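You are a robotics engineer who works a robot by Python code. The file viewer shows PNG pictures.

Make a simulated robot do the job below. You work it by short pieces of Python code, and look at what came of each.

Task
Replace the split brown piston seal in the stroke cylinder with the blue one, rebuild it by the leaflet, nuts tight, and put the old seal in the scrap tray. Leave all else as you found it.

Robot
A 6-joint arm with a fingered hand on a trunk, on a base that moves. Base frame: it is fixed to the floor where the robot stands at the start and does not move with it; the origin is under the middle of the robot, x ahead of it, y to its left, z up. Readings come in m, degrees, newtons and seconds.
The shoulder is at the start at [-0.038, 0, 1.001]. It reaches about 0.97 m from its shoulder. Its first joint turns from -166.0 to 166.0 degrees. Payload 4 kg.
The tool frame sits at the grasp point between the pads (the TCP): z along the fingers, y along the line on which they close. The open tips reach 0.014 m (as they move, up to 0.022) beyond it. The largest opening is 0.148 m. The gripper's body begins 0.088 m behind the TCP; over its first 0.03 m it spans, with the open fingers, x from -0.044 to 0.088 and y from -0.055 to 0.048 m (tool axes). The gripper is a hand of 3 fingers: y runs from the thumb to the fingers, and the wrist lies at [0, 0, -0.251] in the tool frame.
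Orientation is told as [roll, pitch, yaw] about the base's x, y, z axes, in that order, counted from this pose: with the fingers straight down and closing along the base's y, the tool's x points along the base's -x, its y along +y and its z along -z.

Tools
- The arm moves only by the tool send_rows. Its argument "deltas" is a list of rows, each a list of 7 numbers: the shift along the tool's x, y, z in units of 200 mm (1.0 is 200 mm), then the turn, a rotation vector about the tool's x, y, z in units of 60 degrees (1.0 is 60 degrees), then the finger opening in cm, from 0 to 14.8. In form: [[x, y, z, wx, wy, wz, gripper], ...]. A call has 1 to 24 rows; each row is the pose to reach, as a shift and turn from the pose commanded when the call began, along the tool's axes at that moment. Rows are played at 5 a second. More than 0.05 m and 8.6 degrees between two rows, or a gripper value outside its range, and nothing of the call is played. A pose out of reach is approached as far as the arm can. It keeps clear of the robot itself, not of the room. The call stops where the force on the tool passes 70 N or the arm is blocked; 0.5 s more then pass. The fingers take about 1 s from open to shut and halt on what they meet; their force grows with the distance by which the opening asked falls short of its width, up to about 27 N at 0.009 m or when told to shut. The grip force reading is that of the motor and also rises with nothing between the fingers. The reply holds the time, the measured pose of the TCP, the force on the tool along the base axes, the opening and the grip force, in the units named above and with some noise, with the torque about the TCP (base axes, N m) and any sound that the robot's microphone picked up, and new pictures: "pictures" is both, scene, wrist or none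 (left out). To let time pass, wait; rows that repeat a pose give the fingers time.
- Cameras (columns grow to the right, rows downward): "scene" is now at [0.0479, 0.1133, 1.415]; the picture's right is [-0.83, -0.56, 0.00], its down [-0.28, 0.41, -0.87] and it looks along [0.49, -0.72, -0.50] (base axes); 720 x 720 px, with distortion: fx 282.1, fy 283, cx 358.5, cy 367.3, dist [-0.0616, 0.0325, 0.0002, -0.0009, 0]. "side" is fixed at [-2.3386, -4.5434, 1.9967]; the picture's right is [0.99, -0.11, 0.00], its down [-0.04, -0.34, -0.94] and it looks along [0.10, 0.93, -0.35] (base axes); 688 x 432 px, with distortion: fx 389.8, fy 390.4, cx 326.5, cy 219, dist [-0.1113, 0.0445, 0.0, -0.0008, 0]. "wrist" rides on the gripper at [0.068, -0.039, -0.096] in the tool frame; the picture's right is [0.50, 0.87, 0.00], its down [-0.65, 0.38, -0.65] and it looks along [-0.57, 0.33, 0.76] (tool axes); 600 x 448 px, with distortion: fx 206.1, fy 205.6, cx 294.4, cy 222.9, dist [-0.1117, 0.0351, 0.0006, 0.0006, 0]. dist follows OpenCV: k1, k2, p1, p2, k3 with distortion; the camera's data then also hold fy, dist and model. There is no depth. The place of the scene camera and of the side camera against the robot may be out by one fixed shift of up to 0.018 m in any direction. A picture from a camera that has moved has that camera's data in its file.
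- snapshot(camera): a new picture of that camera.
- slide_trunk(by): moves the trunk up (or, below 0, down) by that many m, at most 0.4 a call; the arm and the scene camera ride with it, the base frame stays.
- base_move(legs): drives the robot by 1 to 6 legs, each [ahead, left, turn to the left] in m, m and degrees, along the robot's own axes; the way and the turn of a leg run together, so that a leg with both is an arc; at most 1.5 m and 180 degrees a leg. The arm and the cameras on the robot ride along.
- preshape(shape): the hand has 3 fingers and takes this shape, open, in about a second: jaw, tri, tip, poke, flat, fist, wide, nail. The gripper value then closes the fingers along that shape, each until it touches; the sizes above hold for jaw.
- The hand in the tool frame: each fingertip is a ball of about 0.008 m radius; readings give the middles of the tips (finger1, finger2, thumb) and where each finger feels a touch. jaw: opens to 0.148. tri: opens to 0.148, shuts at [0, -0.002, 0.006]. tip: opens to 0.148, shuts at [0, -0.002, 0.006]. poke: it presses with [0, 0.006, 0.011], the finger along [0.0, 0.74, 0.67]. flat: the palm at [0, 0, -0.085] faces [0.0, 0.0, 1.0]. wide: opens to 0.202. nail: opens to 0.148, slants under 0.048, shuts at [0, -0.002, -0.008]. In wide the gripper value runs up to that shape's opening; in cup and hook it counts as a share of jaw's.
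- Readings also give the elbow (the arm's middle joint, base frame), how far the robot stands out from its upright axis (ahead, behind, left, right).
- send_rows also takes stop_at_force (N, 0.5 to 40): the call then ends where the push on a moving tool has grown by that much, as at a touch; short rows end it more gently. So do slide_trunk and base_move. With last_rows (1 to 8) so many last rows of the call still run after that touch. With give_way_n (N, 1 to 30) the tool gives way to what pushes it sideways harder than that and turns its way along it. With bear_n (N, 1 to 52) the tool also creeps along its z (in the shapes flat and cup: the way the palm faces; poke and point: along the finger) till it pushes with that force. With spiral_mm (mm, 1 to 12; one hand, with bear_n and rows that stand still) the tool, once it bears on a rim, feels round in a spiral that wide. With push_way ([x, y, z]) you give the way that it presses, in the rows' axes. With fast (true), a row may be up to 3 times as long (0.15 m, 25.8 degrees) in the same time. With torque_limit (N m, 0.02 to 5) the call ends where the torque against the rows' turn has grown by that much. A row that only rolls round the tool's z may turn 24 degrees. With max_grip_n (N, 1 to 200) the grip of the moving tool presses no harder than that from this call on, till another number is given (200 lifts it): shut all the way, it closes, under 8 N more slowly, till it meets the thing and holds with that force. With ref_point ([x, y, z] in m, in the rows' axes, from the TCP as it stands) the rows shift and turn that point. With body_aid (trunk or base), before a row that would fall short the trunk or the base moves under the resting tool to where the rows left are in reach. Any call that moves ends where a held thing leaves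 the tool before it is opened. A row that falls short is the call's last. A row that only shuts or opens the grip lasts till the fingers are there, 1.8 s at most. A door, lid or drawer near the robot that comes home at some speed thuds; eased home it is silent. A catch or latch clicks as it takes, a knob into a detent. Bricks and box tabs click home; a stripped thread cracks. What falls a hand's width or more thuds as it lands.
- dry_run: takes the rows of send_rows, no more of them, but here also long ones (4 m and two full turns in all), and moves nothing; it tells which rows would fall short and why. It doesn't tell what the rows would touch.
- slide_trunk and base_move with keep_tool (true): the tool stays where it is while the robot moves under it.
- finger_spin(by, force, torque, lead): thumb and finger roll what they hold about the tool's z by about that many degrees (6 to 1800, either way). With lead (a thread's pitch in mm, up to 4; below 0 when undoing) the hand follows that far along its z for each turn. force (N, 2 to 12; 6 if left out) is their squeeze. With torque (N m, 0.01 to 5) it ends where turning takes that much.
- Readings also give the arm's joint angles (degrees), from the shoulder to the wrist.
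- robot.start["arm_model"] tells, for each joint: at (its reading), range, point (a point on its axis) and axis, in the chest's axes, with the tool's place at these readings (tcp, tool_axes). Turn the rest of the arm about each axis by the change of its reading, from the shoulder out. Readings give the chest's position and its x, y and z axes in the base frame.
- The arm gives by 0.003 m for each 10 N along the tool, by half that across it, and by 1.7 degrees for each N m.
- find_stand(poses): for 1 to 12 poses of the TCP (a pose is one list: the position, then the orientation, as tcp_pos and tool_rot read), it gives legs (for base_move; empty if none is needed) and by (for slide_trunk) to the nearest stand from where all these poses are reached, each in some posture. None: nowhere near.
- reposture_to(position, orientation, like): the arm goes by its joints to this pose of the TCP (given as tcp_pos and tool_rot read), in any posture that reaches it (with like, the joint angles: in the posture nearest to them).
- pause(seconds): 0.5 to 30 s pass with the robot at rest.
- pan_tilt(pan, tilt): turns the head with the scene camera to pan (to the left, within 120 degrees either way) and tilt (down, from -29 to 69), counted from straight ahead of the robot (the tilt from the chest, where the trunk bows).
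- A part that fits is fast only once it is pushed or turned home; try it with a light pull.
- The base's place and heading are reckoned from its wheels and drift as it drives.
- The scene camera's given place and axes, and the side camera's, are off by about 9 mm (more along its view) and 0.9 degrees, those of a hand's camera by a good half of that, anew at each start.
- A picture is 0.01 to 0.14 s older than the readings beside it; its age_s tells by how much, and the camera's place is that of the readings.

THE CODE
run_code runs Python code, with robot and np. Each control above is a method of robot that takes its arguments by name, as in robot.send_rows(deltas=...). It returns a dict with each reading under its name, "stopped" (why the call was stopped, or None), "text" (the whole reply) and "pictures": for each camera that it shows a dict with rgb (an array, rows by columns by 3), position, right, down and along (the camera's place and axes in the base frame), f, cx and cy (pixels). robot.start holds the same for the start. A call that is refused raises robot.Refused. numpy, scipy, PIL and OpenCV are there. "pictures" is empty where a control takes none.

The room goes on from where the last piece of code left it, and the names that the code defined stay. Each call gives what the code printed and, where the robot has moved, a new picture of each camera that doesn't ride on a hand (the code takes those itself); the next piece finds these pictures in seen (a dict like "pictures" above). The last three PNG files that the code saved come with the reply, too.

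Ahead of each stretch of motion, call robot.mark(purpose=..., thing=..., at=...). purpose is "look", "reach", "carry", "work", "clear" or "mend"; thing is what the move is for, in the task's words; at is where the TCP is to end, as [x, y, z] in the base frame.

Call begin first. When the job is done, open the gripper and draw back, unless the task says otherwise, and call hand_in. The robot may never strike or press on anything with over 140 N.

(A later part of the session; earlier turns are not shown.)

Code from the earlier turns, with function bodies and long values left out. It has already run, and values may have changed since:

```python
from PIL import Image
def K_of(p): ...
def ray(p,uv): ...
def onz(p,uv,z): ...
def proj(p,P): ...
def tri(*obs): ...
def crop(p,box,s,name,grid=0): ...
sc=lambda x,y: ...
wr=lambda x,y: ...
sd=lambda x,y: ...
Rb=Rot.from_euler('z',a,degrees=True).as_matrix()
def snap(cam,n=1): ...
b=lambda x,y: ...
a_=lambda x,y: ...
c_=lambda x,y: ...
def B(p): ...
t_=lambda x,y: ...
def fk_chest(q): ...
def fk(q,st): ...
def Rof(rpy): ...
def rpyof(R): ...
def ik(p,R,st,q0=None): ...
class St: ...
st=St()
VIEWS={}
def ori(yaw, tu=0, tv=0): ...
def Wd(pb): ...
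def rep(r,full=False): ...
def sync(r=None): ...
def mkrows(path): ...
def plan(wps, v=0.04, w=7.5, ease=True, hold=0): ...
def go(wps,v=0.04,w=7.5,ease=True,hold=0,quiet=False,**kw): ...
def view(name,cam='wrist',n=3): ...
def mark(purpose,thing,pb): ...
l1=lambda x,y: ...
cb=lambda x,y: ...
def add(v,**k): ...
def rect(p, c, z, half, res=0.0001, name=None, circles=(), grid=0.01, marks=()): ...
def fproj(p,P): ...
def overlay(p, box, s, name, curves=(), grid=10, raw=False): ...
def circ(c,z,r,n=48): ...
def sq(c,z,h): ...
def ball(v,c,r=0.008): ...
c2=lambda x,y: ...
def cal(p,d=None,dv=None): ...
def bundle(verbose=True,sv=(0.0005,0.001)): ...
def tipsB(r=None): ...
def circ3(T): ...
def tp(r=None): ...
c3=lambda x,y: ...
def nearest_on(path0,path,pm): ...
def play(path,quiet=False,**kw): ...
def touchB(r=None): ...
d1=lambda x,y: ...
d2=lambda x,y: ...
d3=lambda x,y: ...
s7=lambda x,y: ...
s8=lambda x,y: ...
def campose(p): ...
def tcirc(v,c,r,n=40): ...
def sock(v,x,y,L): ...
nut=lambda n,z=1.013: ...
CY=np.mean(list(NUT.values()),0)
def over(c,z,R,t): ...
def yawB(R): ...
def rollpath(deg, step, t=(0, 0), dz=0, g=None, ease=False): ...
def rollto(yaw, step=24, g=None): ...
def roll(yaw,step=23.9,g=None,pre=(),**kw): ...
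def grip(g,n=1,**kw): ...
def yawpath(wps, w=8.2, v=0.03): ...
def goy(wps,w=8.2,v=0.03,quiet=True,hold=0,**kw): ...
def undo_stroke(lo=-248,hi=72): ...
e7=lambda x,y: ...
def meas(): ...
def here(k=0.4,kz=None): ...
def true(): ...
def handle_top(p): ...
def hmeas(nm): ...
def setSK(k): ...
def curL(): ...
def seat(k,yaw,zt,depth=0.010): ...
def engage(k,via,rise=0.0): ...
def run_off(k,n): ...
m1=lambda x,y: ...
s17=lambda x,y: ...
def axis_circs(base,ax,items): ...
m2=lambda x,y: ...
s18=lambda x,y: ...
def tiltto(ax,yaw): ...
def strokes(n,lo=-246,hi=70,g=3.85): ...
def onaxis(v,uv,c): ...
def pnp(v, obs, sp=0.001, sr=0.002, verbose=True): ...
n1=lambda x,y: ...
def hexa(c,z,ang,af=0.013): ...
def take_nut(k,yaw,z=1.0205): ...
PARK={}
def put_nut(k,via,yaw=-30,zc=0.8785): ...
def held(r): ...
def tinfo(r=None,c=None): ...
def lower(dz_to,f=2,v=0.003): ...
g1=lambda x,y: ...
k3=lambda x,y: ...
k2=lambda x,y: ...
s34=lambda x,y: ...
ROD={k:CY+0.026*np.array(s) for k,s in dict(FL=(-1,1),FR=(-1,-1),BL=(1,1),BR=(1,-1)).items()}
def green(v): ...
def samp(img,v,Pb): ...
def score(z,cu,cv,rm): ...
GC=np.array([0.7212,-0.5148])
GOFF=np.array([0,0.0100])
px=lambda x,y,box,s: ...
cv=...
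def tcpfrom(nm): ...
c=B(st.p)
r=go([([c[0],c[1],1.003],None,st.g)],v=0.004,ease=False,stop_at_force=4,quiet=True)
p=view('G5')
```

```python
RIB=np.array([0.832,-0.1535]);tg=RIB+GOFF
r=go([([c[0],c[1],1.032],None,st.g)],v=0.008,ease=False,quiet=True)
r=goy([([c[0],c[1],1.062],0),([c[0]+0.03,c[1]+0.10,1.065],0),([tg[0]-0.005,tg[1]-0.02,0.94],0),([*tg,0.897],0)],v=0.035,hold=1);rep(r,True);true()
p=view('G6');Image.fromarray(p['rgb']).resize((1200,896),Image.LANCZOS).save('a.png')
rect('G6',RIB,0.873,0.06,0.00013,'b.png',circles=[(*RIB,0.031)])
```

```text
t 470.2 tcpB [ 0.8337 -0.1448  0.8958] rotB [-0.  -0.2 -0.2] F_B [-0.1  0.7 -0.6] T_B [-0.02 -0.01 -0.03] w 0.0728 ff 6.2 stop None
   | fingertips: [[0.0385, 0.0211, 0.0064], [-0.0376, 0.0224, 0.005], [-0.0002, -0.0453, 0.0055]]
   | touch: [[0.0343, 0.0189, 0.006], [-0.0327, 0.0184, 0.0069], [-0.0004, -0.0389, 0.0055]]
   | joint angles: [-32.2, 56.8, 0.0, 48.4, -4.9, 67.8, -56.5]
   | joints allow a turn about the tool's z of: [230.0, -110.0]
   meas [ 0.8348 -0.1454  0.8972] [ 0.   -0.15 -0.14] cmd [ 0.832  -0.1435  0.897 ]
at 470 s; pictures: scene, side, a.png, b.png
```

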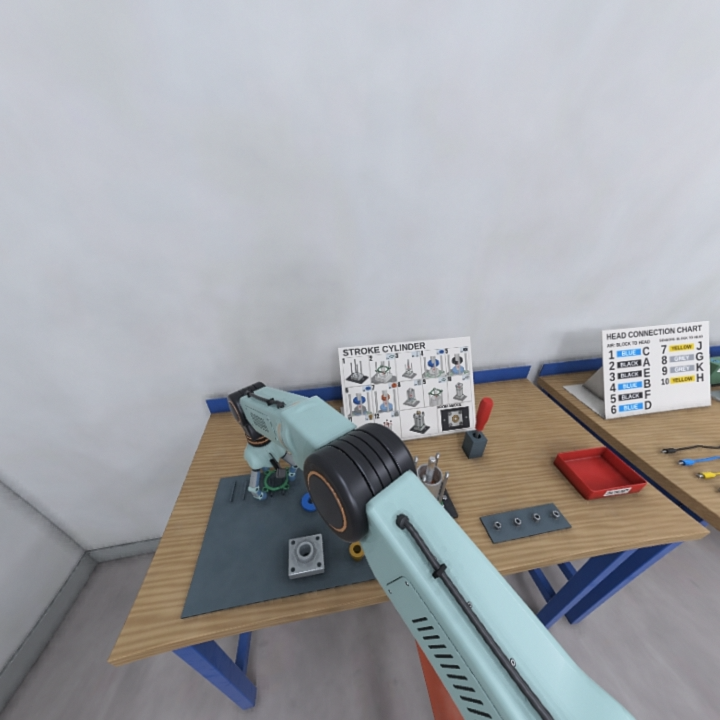

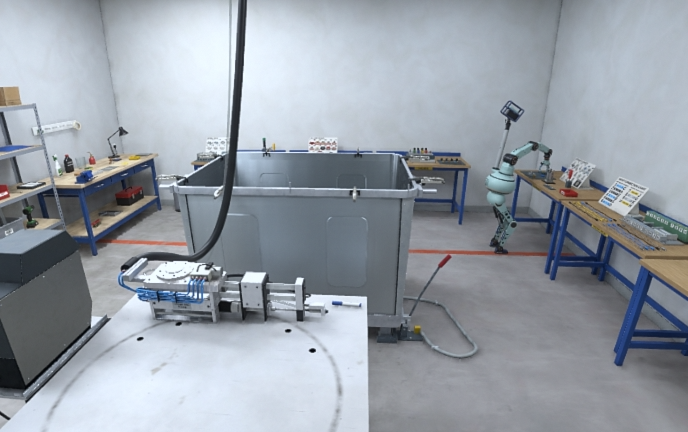

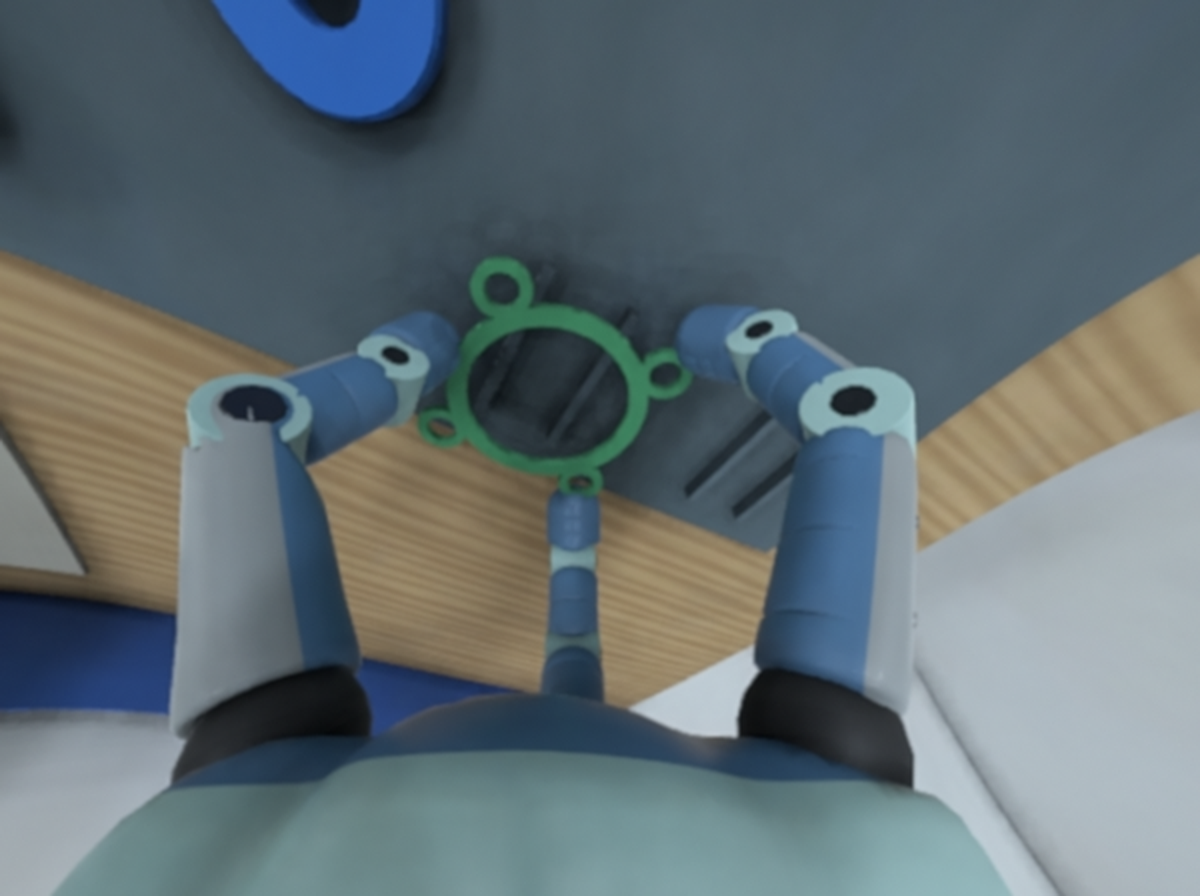

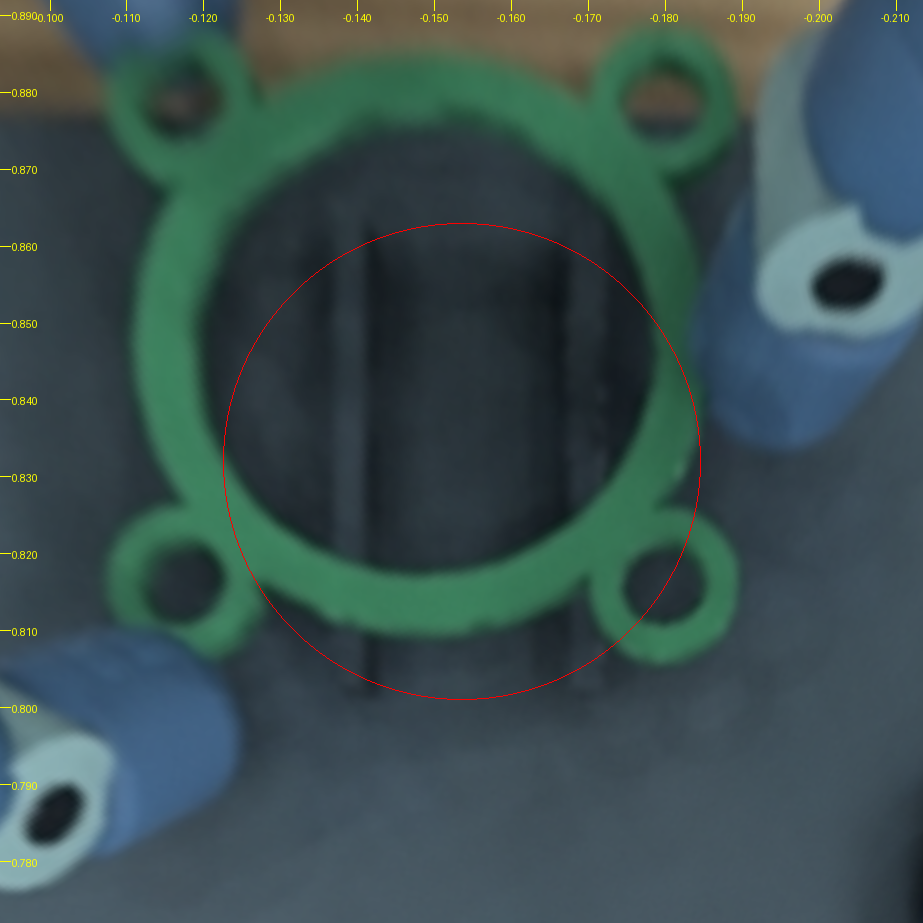

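```python
here(0.8);c=B(st.p)
r=go([([0.8322,-0.1448,0.886],None,st.g),([0.8322,-0.1448,0.8785],None,st.g)],v=0.003,ease=False,stop_at_force=1.5,quiet=True);rep(r,True);true();tinfo(r,RIB)
p=view('G7');crop(p,(170,110,400,300),5,'a.png',20)
```

```text
t 472.2 tcpB [ 0.8297 -0.1448  0.8801] rotB [ 0.1 -0.2 -0.2] F_B [0.  0.  1.1] T_B [ 0.04 -0.   -0.02] w 0.0728 ff 6.0 stop stopped in row 7: the force on the tool changed by as much as was asked; the commanded pose now lies on the row's line, as far along as the tool got
   | fingertips: [[0.0385, 0.0211, 0.0064], [-0.0376, 0.0224, 0.005], [-0.0002, -0.0453, 0.0055]]
   | touch: [[0.0348, 0.0194, 0.0078], [-0.0333, 0.0199, 0.0065], [-0.0001, -0.0386, 0.0058]]
   | joint angles: [-32.3, 57.1, 0.0, 50.3, -4.9, 65.4, -56.3]
   | joints allow a turn about the tool's z of: [220.0, -110.0]
   | stopped in row 7: the force on the tool changed by as much as was asked; the commanded pose now lies on the row's line, as far along as the tool got
   meas [ 0.831  -0.1456  0.8819] [ 0.06 -0.14 -0.15] cmd [ 0.8322 -0.1448  0.8801]
   tip r 0.0494 az  143 z 0.8744 | touch r 0.0454 az  142 z 0.8730
   tip r 0.0476 az   40 z 0.8761 | touch r 0.0427 az   41 z 0.8746
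   tip r 0.0370 az  -92 z 0.8753 | touch r 0.0303 az  -92 z 0.8750
at 472 s; pictures: scene, side, a.png
```

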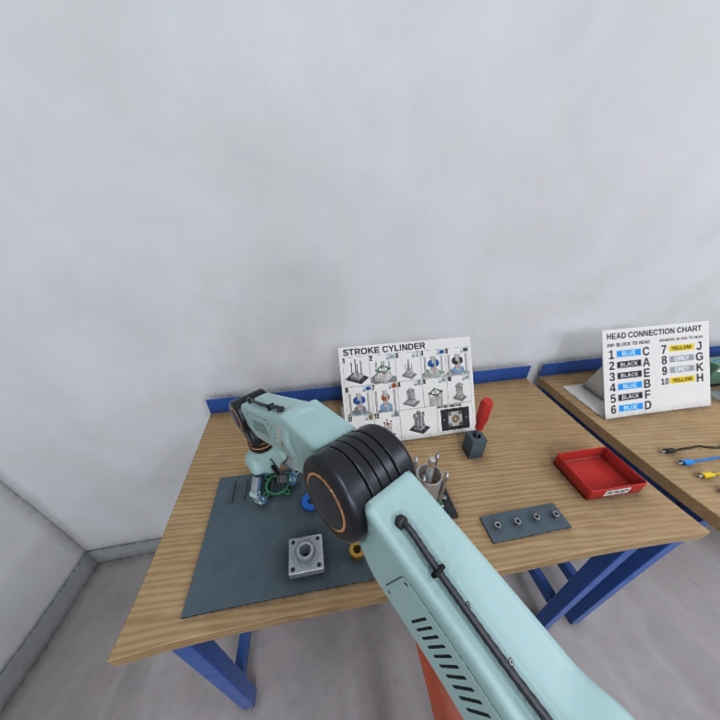

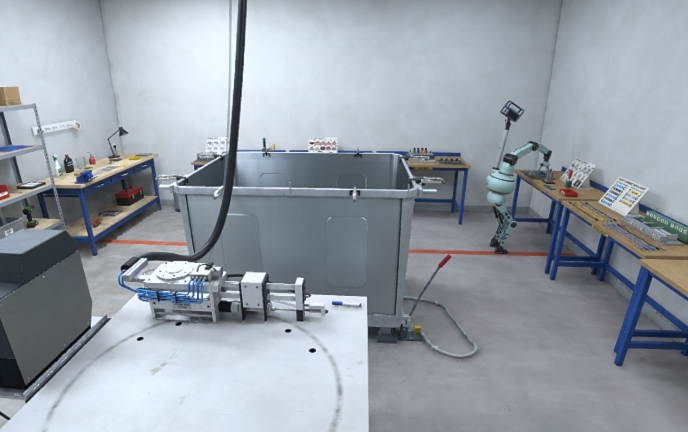

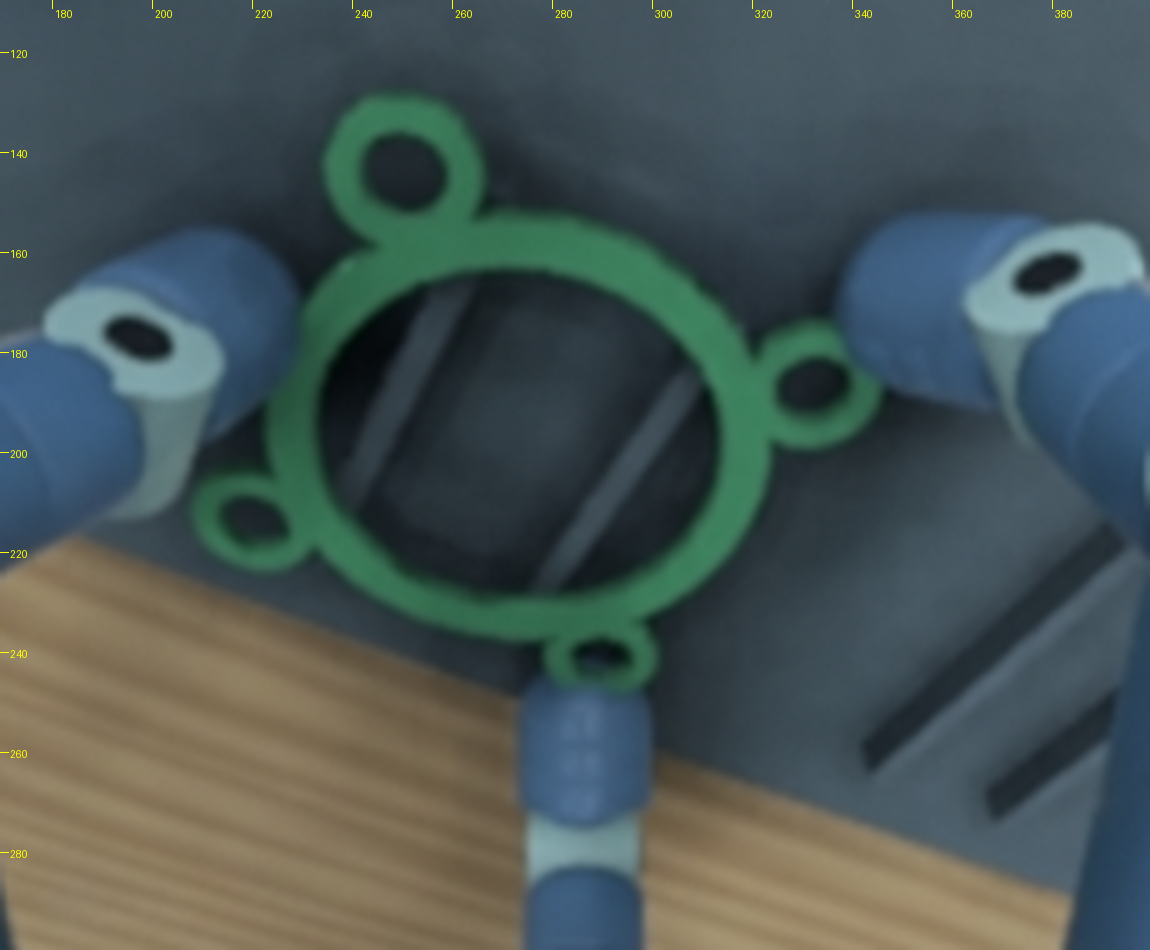

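```python
here(0.6);c=B(st.p);PARK['gasket']=(c.copy(),0)
mark('clear','upper green gasket',[c[0],c[1],0.93])
r=grip(9.0,2);rep(r)
r=go([([c[0],c[1],0.915],None,9.4)],v=0.015,quiet=True)
p=view('G8');rect('G8',RIB,0.8755,0.06,0.00013,'a.png',circles=[(*RIB,0.031)])
BOFF=np.array([0,-0.007]);tg=CY+BOFF
mark('reach','barrel',[*tg,0.965])
r=goy([([c[0]-0.01,c[1]-0.04,0.99],0,9.4),([tg[0]+0.015,tg[1]+0.10,1.07],0,9.4),([*tg,1.06],0,9.4),([*tg,1.0],0,9.4)],v=0.04,hold=1);rep(r,True);true()
p=view('R1');crop(p,(170,90,400,300),5,'b.png',20)
```

```text
t 473.3 tcpB [ 0.8297 -0.1448  0.88  ] rotB [ 0.  -0.3 -0.2] F_B [-0.2 -0.   0. ] T_B [ 0.01 -0.01 -0.01] w 0.0906 ff 0.2 stop None
   | mean force: [0.08, -0.27, 0.48]
   | joints allow a turn about the tool's z of: [220.0, -110.0]
t 478.0 tcpB [ 0.7199 -0.5208  1.0008] rotB [-0.2  0.2  0.3] F_B [ 0.  -0.8 -0.6] T_B [-0.02  0.01  0.  ] w 0.093 ff 0.0 stop None
   | fingertips: [[0.0468, 0.0258, 0.0063], [-0.0472, 0.0274, 0.006], [0.0001, -0.0553, 0.0065]]
   | joint angles: [1.9, 15.1, 0.0, 105.6, 0.0, 51.2, -92.7]
   | joints allow a turn about the tool's z of: [260.0, -80.0]
   meas [ 0.7209 -0.5219  1.0024] [-0.21  0.22  0.38] cmd [ 0.7215 -0.5214  1.    ]
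at 478 s; pictures: scene, side, a.png, b.png
```

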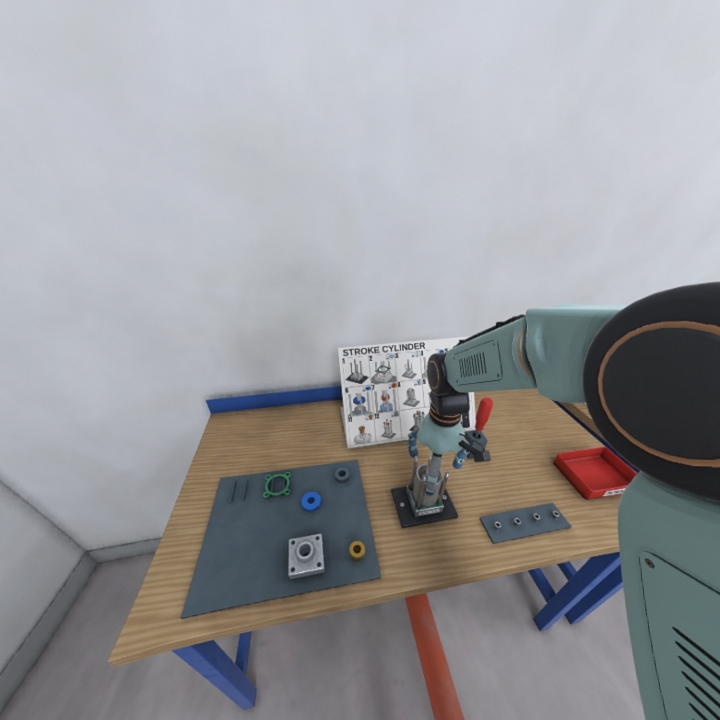

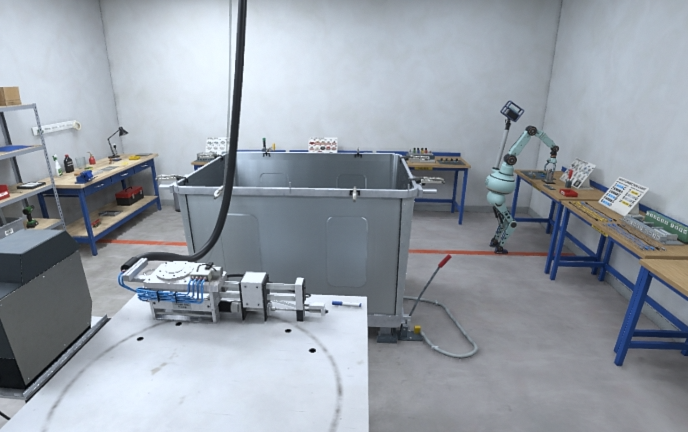

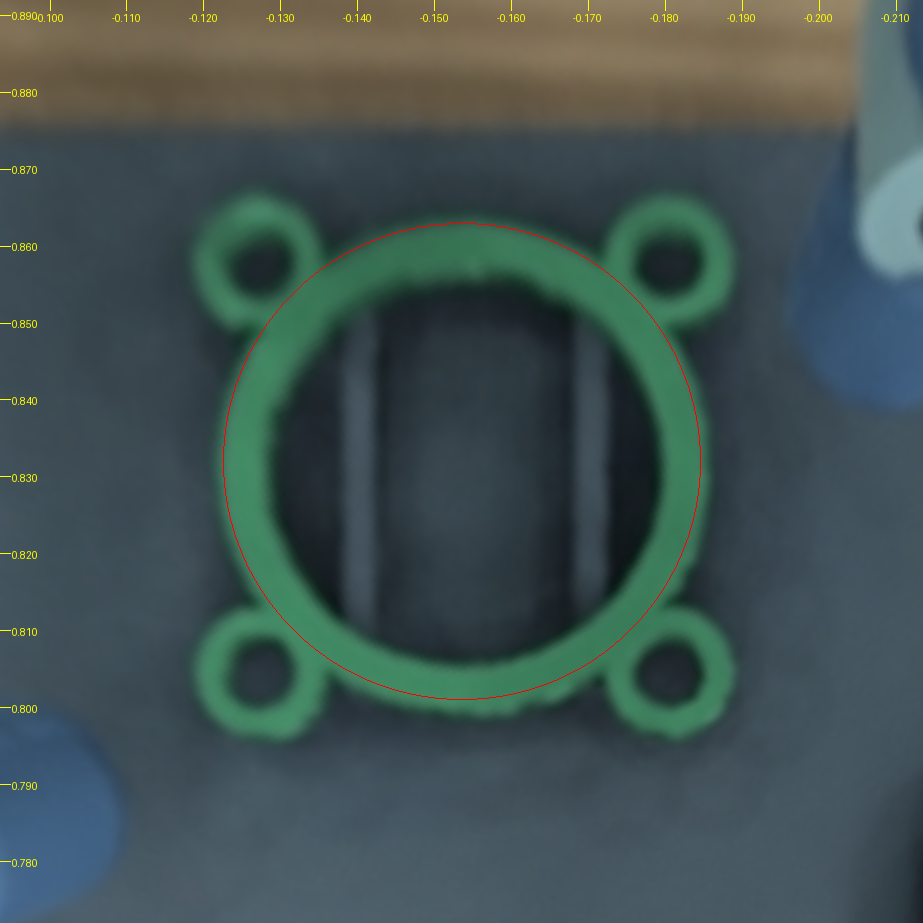

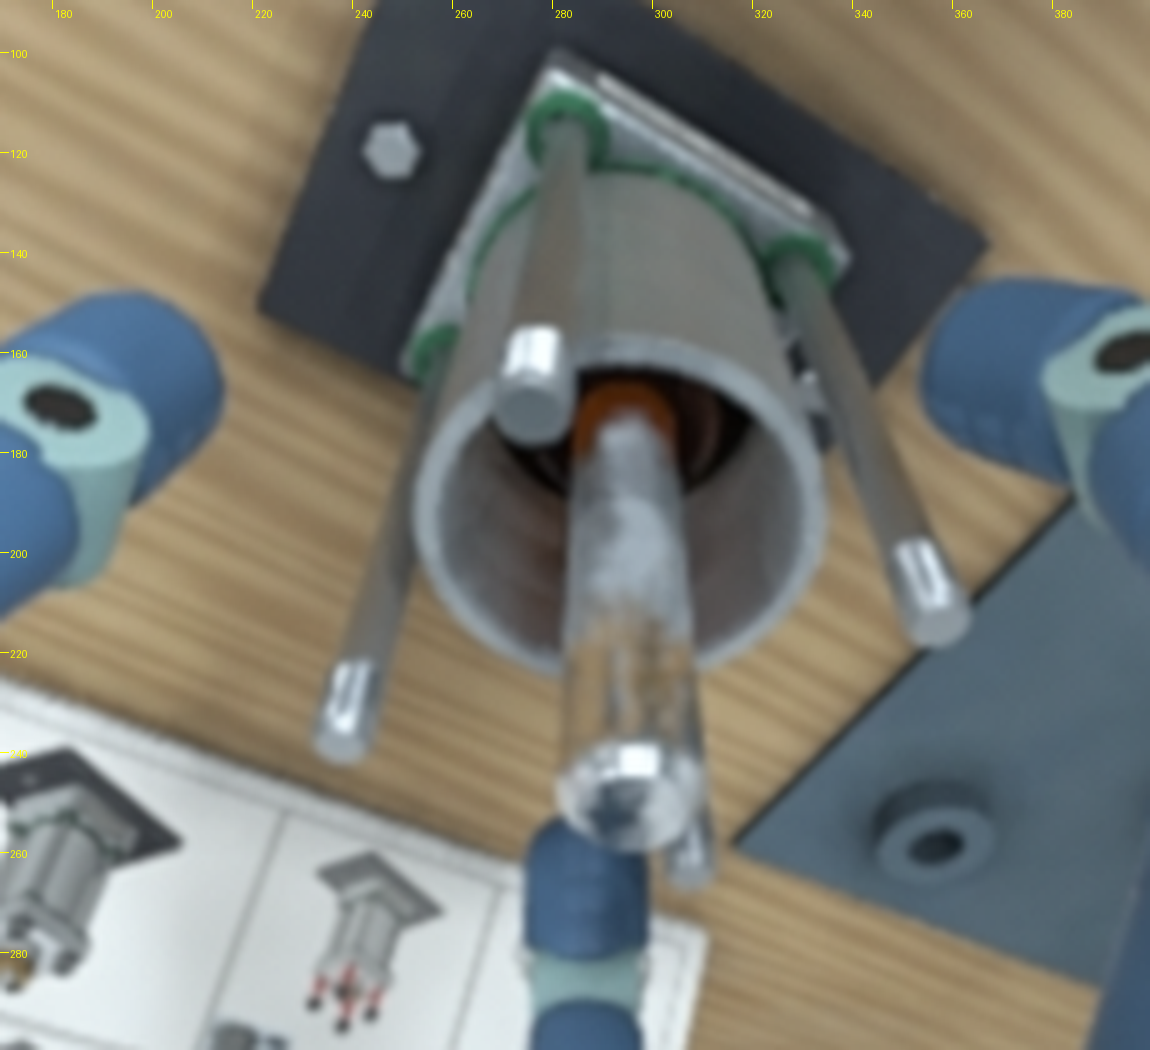

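```python
bx=(170,90)
obs=[('boltR',px(391,150,bx,5)),('plFL',px(990,243,bx,5)),('plBR',px(257,307,bx,5)),('matBR',px(732,845,bx,5)),('ring',px(936,847,bx,5))]
pnp('R1',obs,sp=0.002,sr=0.003);print(tcpfrom('R1'))
cv=[circ(CY,0.979,0.028),circ(CY,0.979,0.0245),circ(CY,0.894,0.028),circ(CY,1.03,0.007)]+[circ(ROD[k],1.012,0.004) for k in ROD]
overlay('R1',(220,90,380,280),6,'a.png',cv,20)
```

```text
R1 dv [ 0.4 -0.4  0.7] [-0.01 -0.02  0.02] res [[0.2, 0.5], [-0.0, -0.1], [-0.1, -0.3], [-0.1, 0.2], [0.1, -0.1]]
(array([ 0.7207, -0.5222,  1.0024]), array([-0.2132,  0.2169,  0.4195]))
at 478 s; pictures: a.png
```

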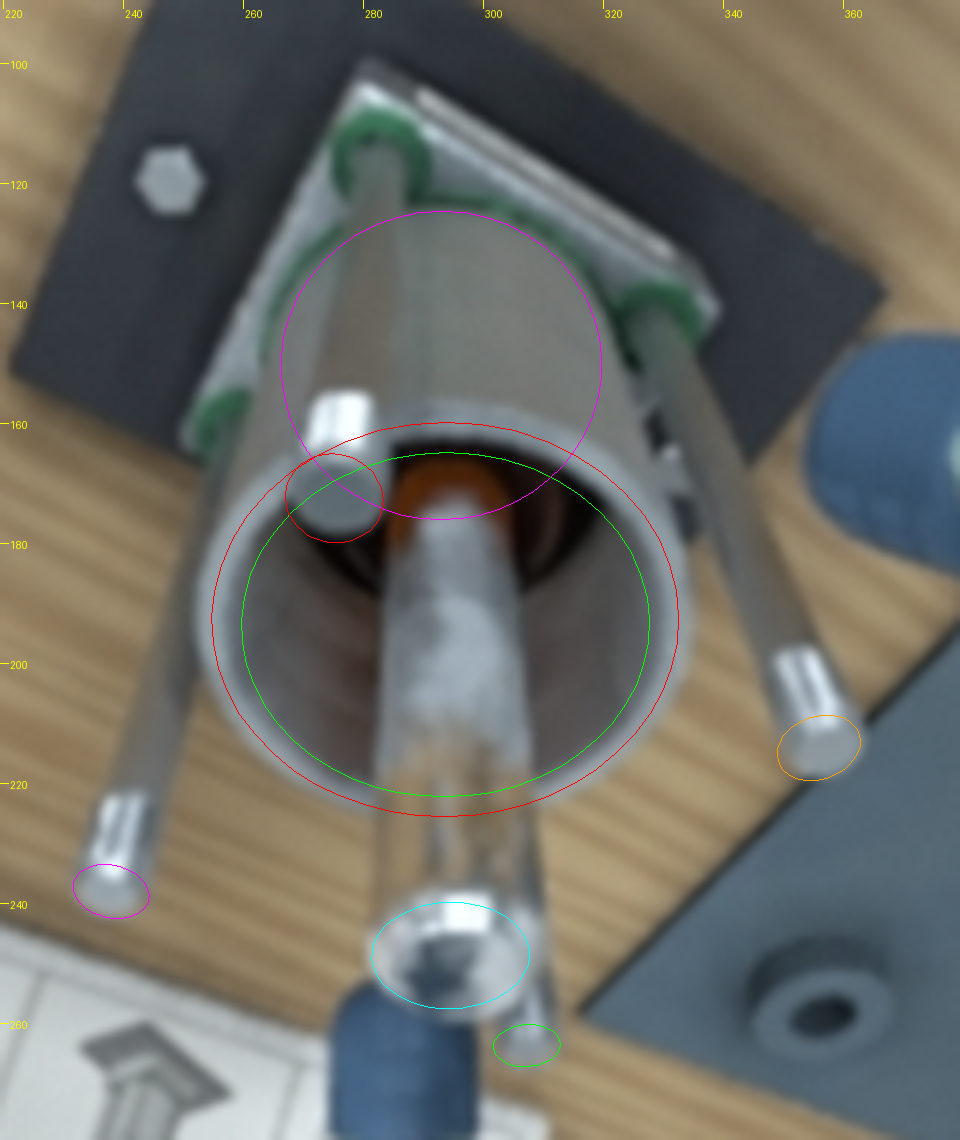

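```python
st.p=Wd([0.7209,-0.5220,1.0020]);st.R=meas()[1]
r=go([([*tg,0.985],ori(0),9.2),([*tg,0.966],ori(0),8.2)],v=0.012,quiet=True,max_grip_n=18);rep(r)
r=grip(0,3,max_grip_n=18);rep(r,True);tinfo(r)
p=view('R2');crop(p,(170,90,400,330),4.5,'a.png',20)
```

```text
t 479.5 tcpB [ 0.7218 -0.5191  0.9655] rotB [ 0.1 -0.3 -0.2] F_B [-0.7  0.8 -0.2] T_B [ 0.01 -0.01  0.  ] w 0.0812 ff 0.0 stop None
   | joints allow a turn about the tool's z of: [260.0, -80.0]
t 481.7 tcpB [ 0.7218 -0.5191  0.9653] rotB [ 0.1 -0.3 -0.2] F_B [-0.5 -0.1  0. ] T_B [ 0.04 -0.01 -0.01] w 0.051 ff 18.0 stop None
   | mean force: [-0.12, 0.03, 0.12]
   | fingertips: [[0.0332, 0.0182, 0.0061], [-0.0313, 0.0169, 0.0059], [0.0, -0.028, 0.0045]]
   | touch: [[0.0272, 0.0161, 0.005], [-0.0257, 0.0146, 0.0055], [-0.0004, -0.023, 0.0051]]
   | joint angles: [1.9, 18.3, 0.0, 107.7, 0.6, 45.4, -92.6]
   | joints allow a turn about the tool's z of: [260.0, -80.0]
   tip r 0.0344 az  157 z 0.9599 | touch r 0.0280 az  157 z 0.9610
   tip r 0.0348 az   20 z 0.9604 | touch r 0.0287 az   19 z 0.9608
   tip r 0.0332 az  -88 z 0.9616 | touch r 0.0282 az  -87 z 0.9610
at 482 s; pictures: scene, side, a.png
```

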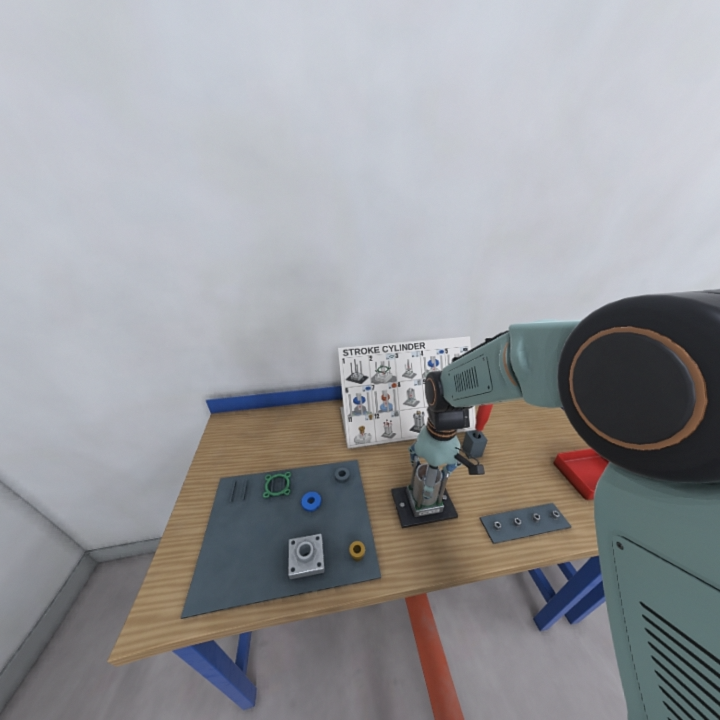

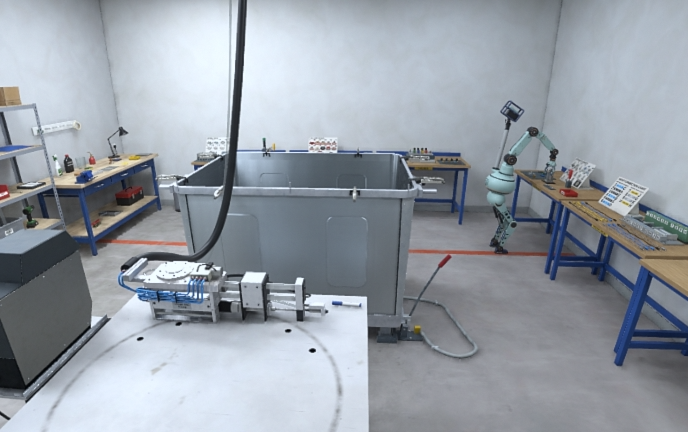

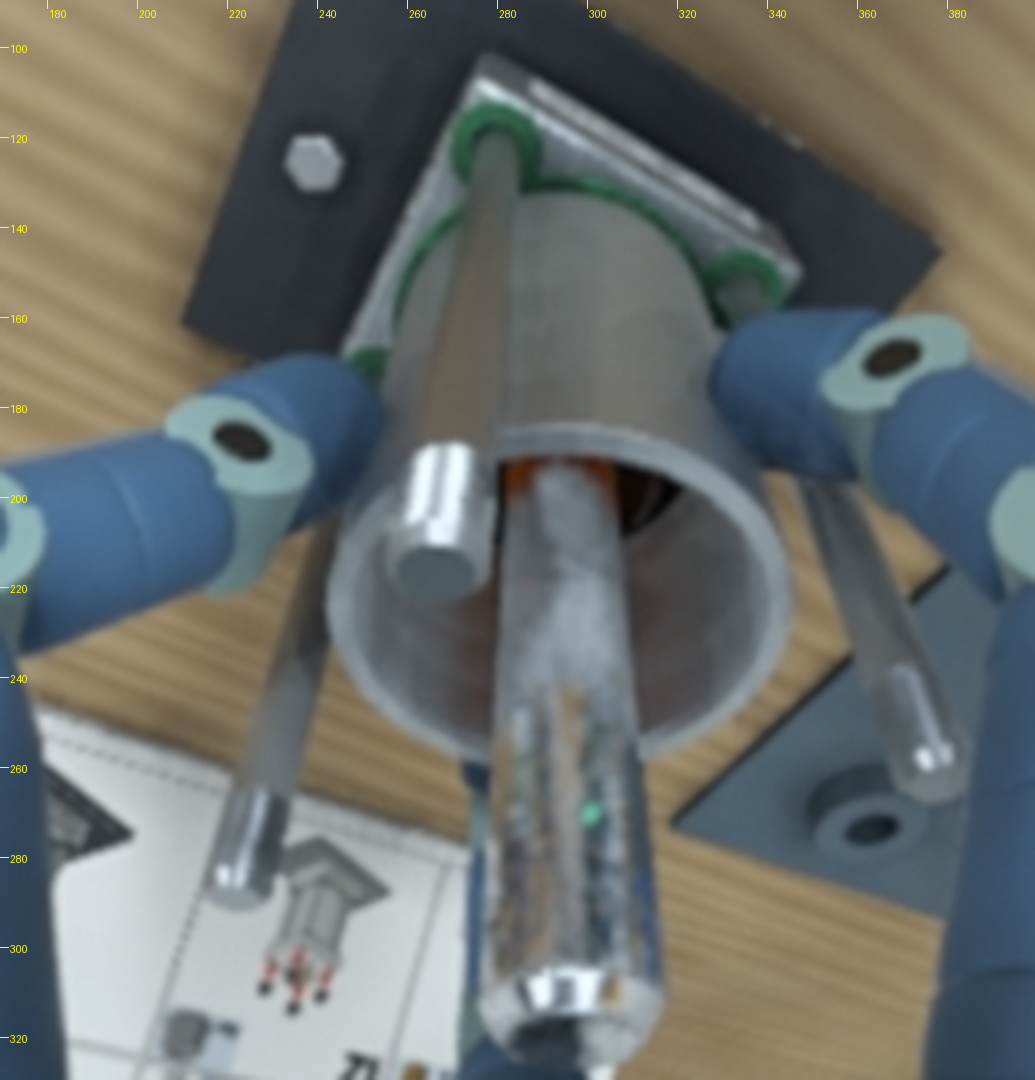

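```python
BARP=np.array([0.68,-0.085])
mark('carry','barrel',[*(BARP+BOFF),0.94])
c=B(st.p);BARG=(meas(),c.copy());print(B(BARG[0][0]))
r=go([([c[0],c[1],1.001],None,0)],v=0.005,ease=False,stop_at_force=12,quiet=True);rep(r,True)
p=view('R3');crop(p,(170,90,400,330),4.5,'a.png',20)
s=view('S37','scene');crop(s,(380,420,480,540),9,'b.png',10)
```

```text
[ 0.7227 -0.5203  0.9658]
t 483.7 tcpB [ 0.7229 -0.5182  1.0003] rotB [ 0.1 -0.5 -0.2] F_B [ 1.3 -0.4 -1.7] T_B [0.01 0.02 0.01] w 0.051 ff 17.8 stop None
   | fingertips: [[0.0332, 0.0182, 0.0061], [-0.0295, 0.0173, 0.0059], [0.0, -0.028, 0.0045]]
   | touch: [[0.0292, 0.0167, 0.0063], [-0.0259, 0.0144, 0.0048], [0.0005, -0.0229, 0.0041]]
   | joint angles: [1.9, 15.2, 0.0, 105.7, 0.6, 50.3, -92.5]
   | joints allow a turn about the tool's z of: [260.0, -80.0]
at 484 s; pictures: scene, side, a.png, b.png
```

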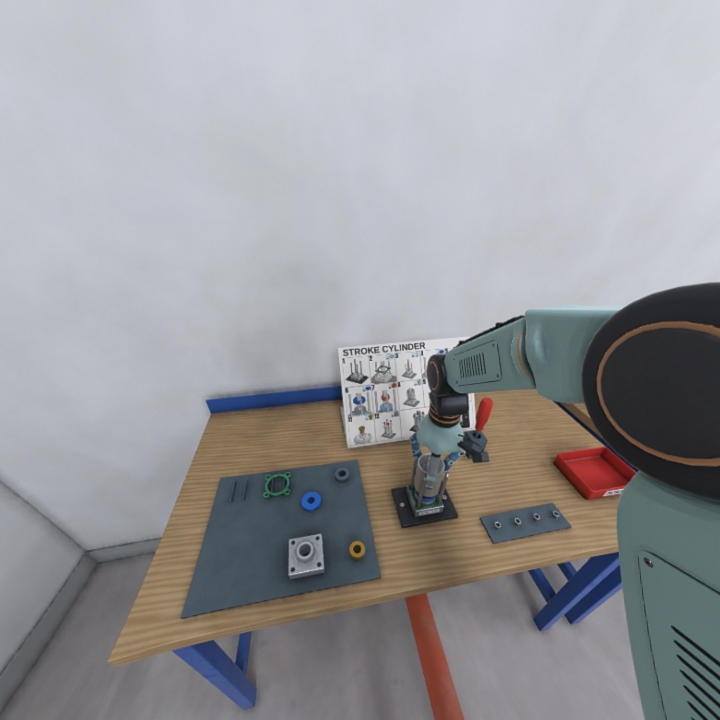

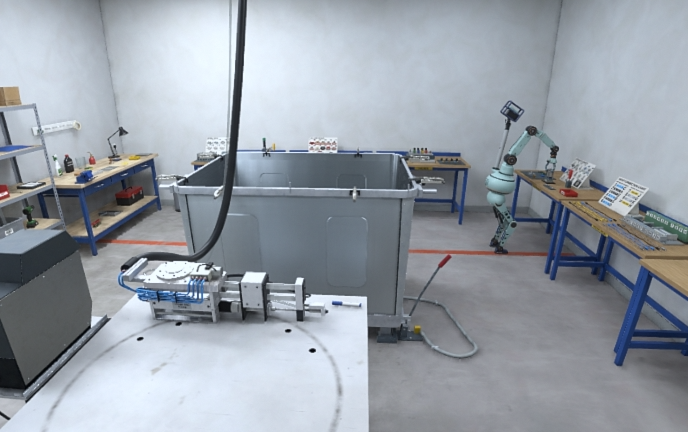

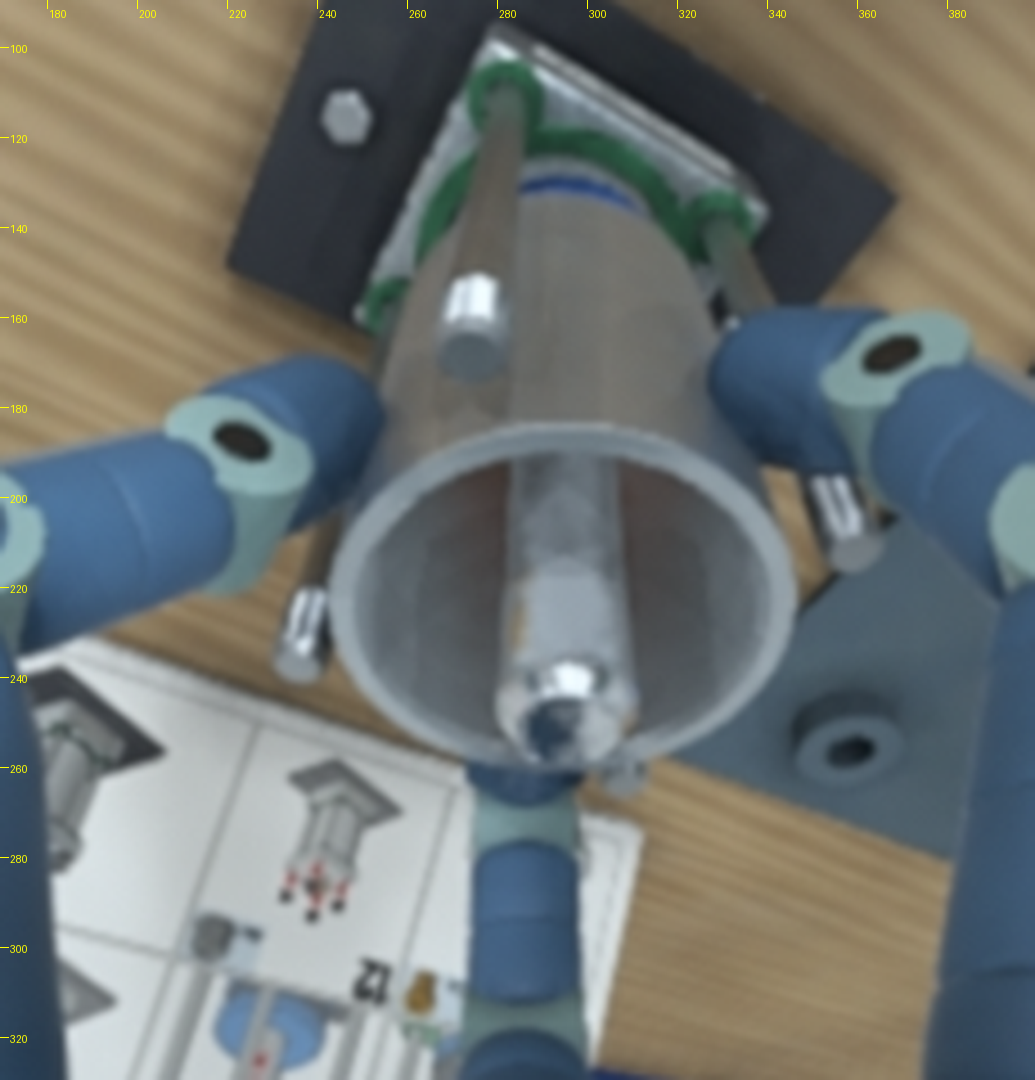

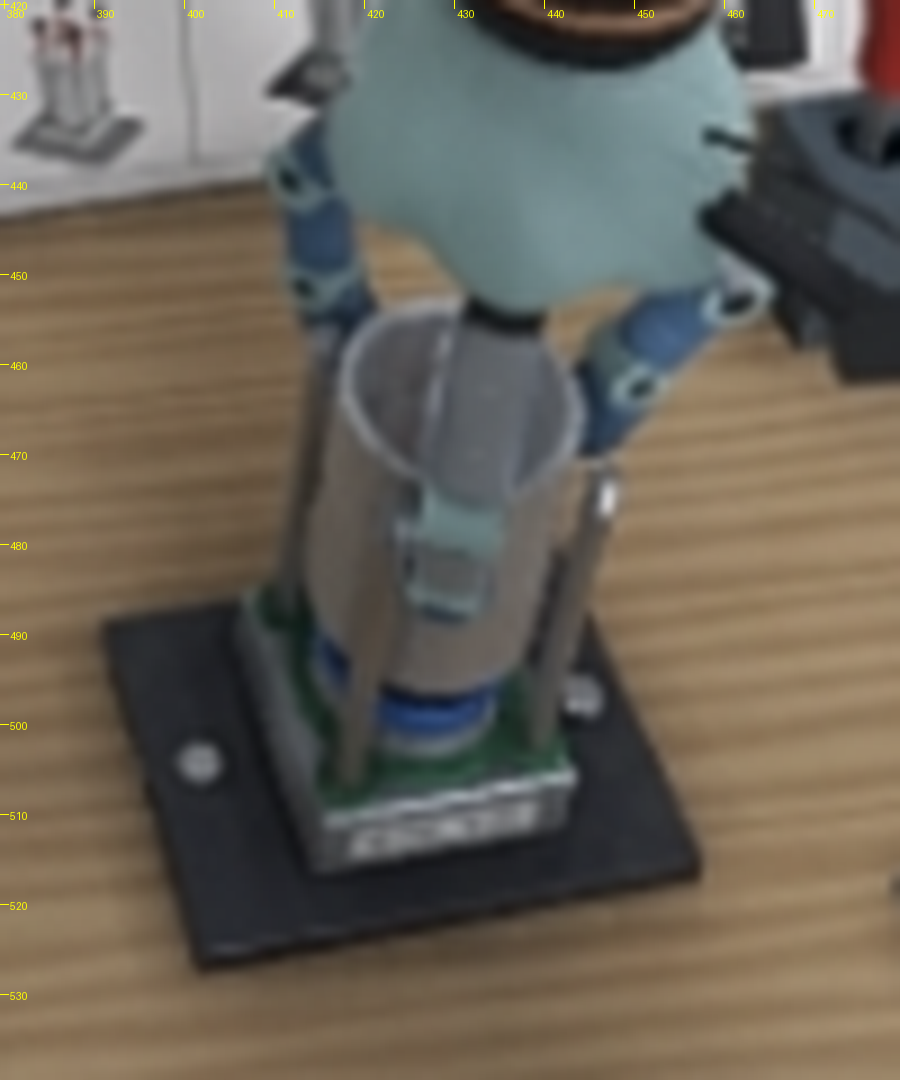

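```python
r=go([([c[0],c[1],1.03],None,0)],v=0.005,ease=False,stop_at_force=8,quiet=True);rep(r)
if not r['stopped']:
    r=go([([c[0],c[1],1.125],None,0)],v=0.02,quiet=True);rep(r,True)
p=view('R4');crop(p,(170,60,400,300),4.5,'a.png',20)
s=view('S38','scene');crop(s,(380,400,480,530),8,'b.png',10)
```

```text
t 485.4 tcpB [ 0.7214 -0.5196  1.0288] rotB [ 0.1 -0.2 -0.1] F_B [-0.2  1.  -1.4] T_B [0.02 0.02 0.04] w 0.051 ff 17.7 stop None
   | touch: [[0.029, 0.016, 0.0059], [-0.026, 0.0148, 0.0057], [0.0009, -0.0228, 0.005]]
   | joints allow a turn about the tool's z of: [260.0, -80.0]
t 486.9 tcpB [ 0.7215 -0.5196  1.1236] rotB [ 0.1 -0.2 -0.1] F_B [ 0.3  0.4 -0.9] T_B [-0.01  0.02  0.02] w 0.051 ff 17.6 stop None
   | fingertips: [[0.0332, 0.0192, 0.0056], [-0.0308, 0.0175, 0.0054], [0.0, -0.028, 0.0045]]
   | touch: [[0.0286, 0.0172, 0.006], [-0.0266, 0.0154, 0.0052], [0.0, -0.0234, 0.0045]]
   | joint angles: [2.0, 7.5, 0.0, 95.0, 0.5, 68.9, -92.4]
   | joints allow a turn about the tool's z of: [260.0, -80.0]
at 487 s; pictures: scene, side, a.png, b.png
```

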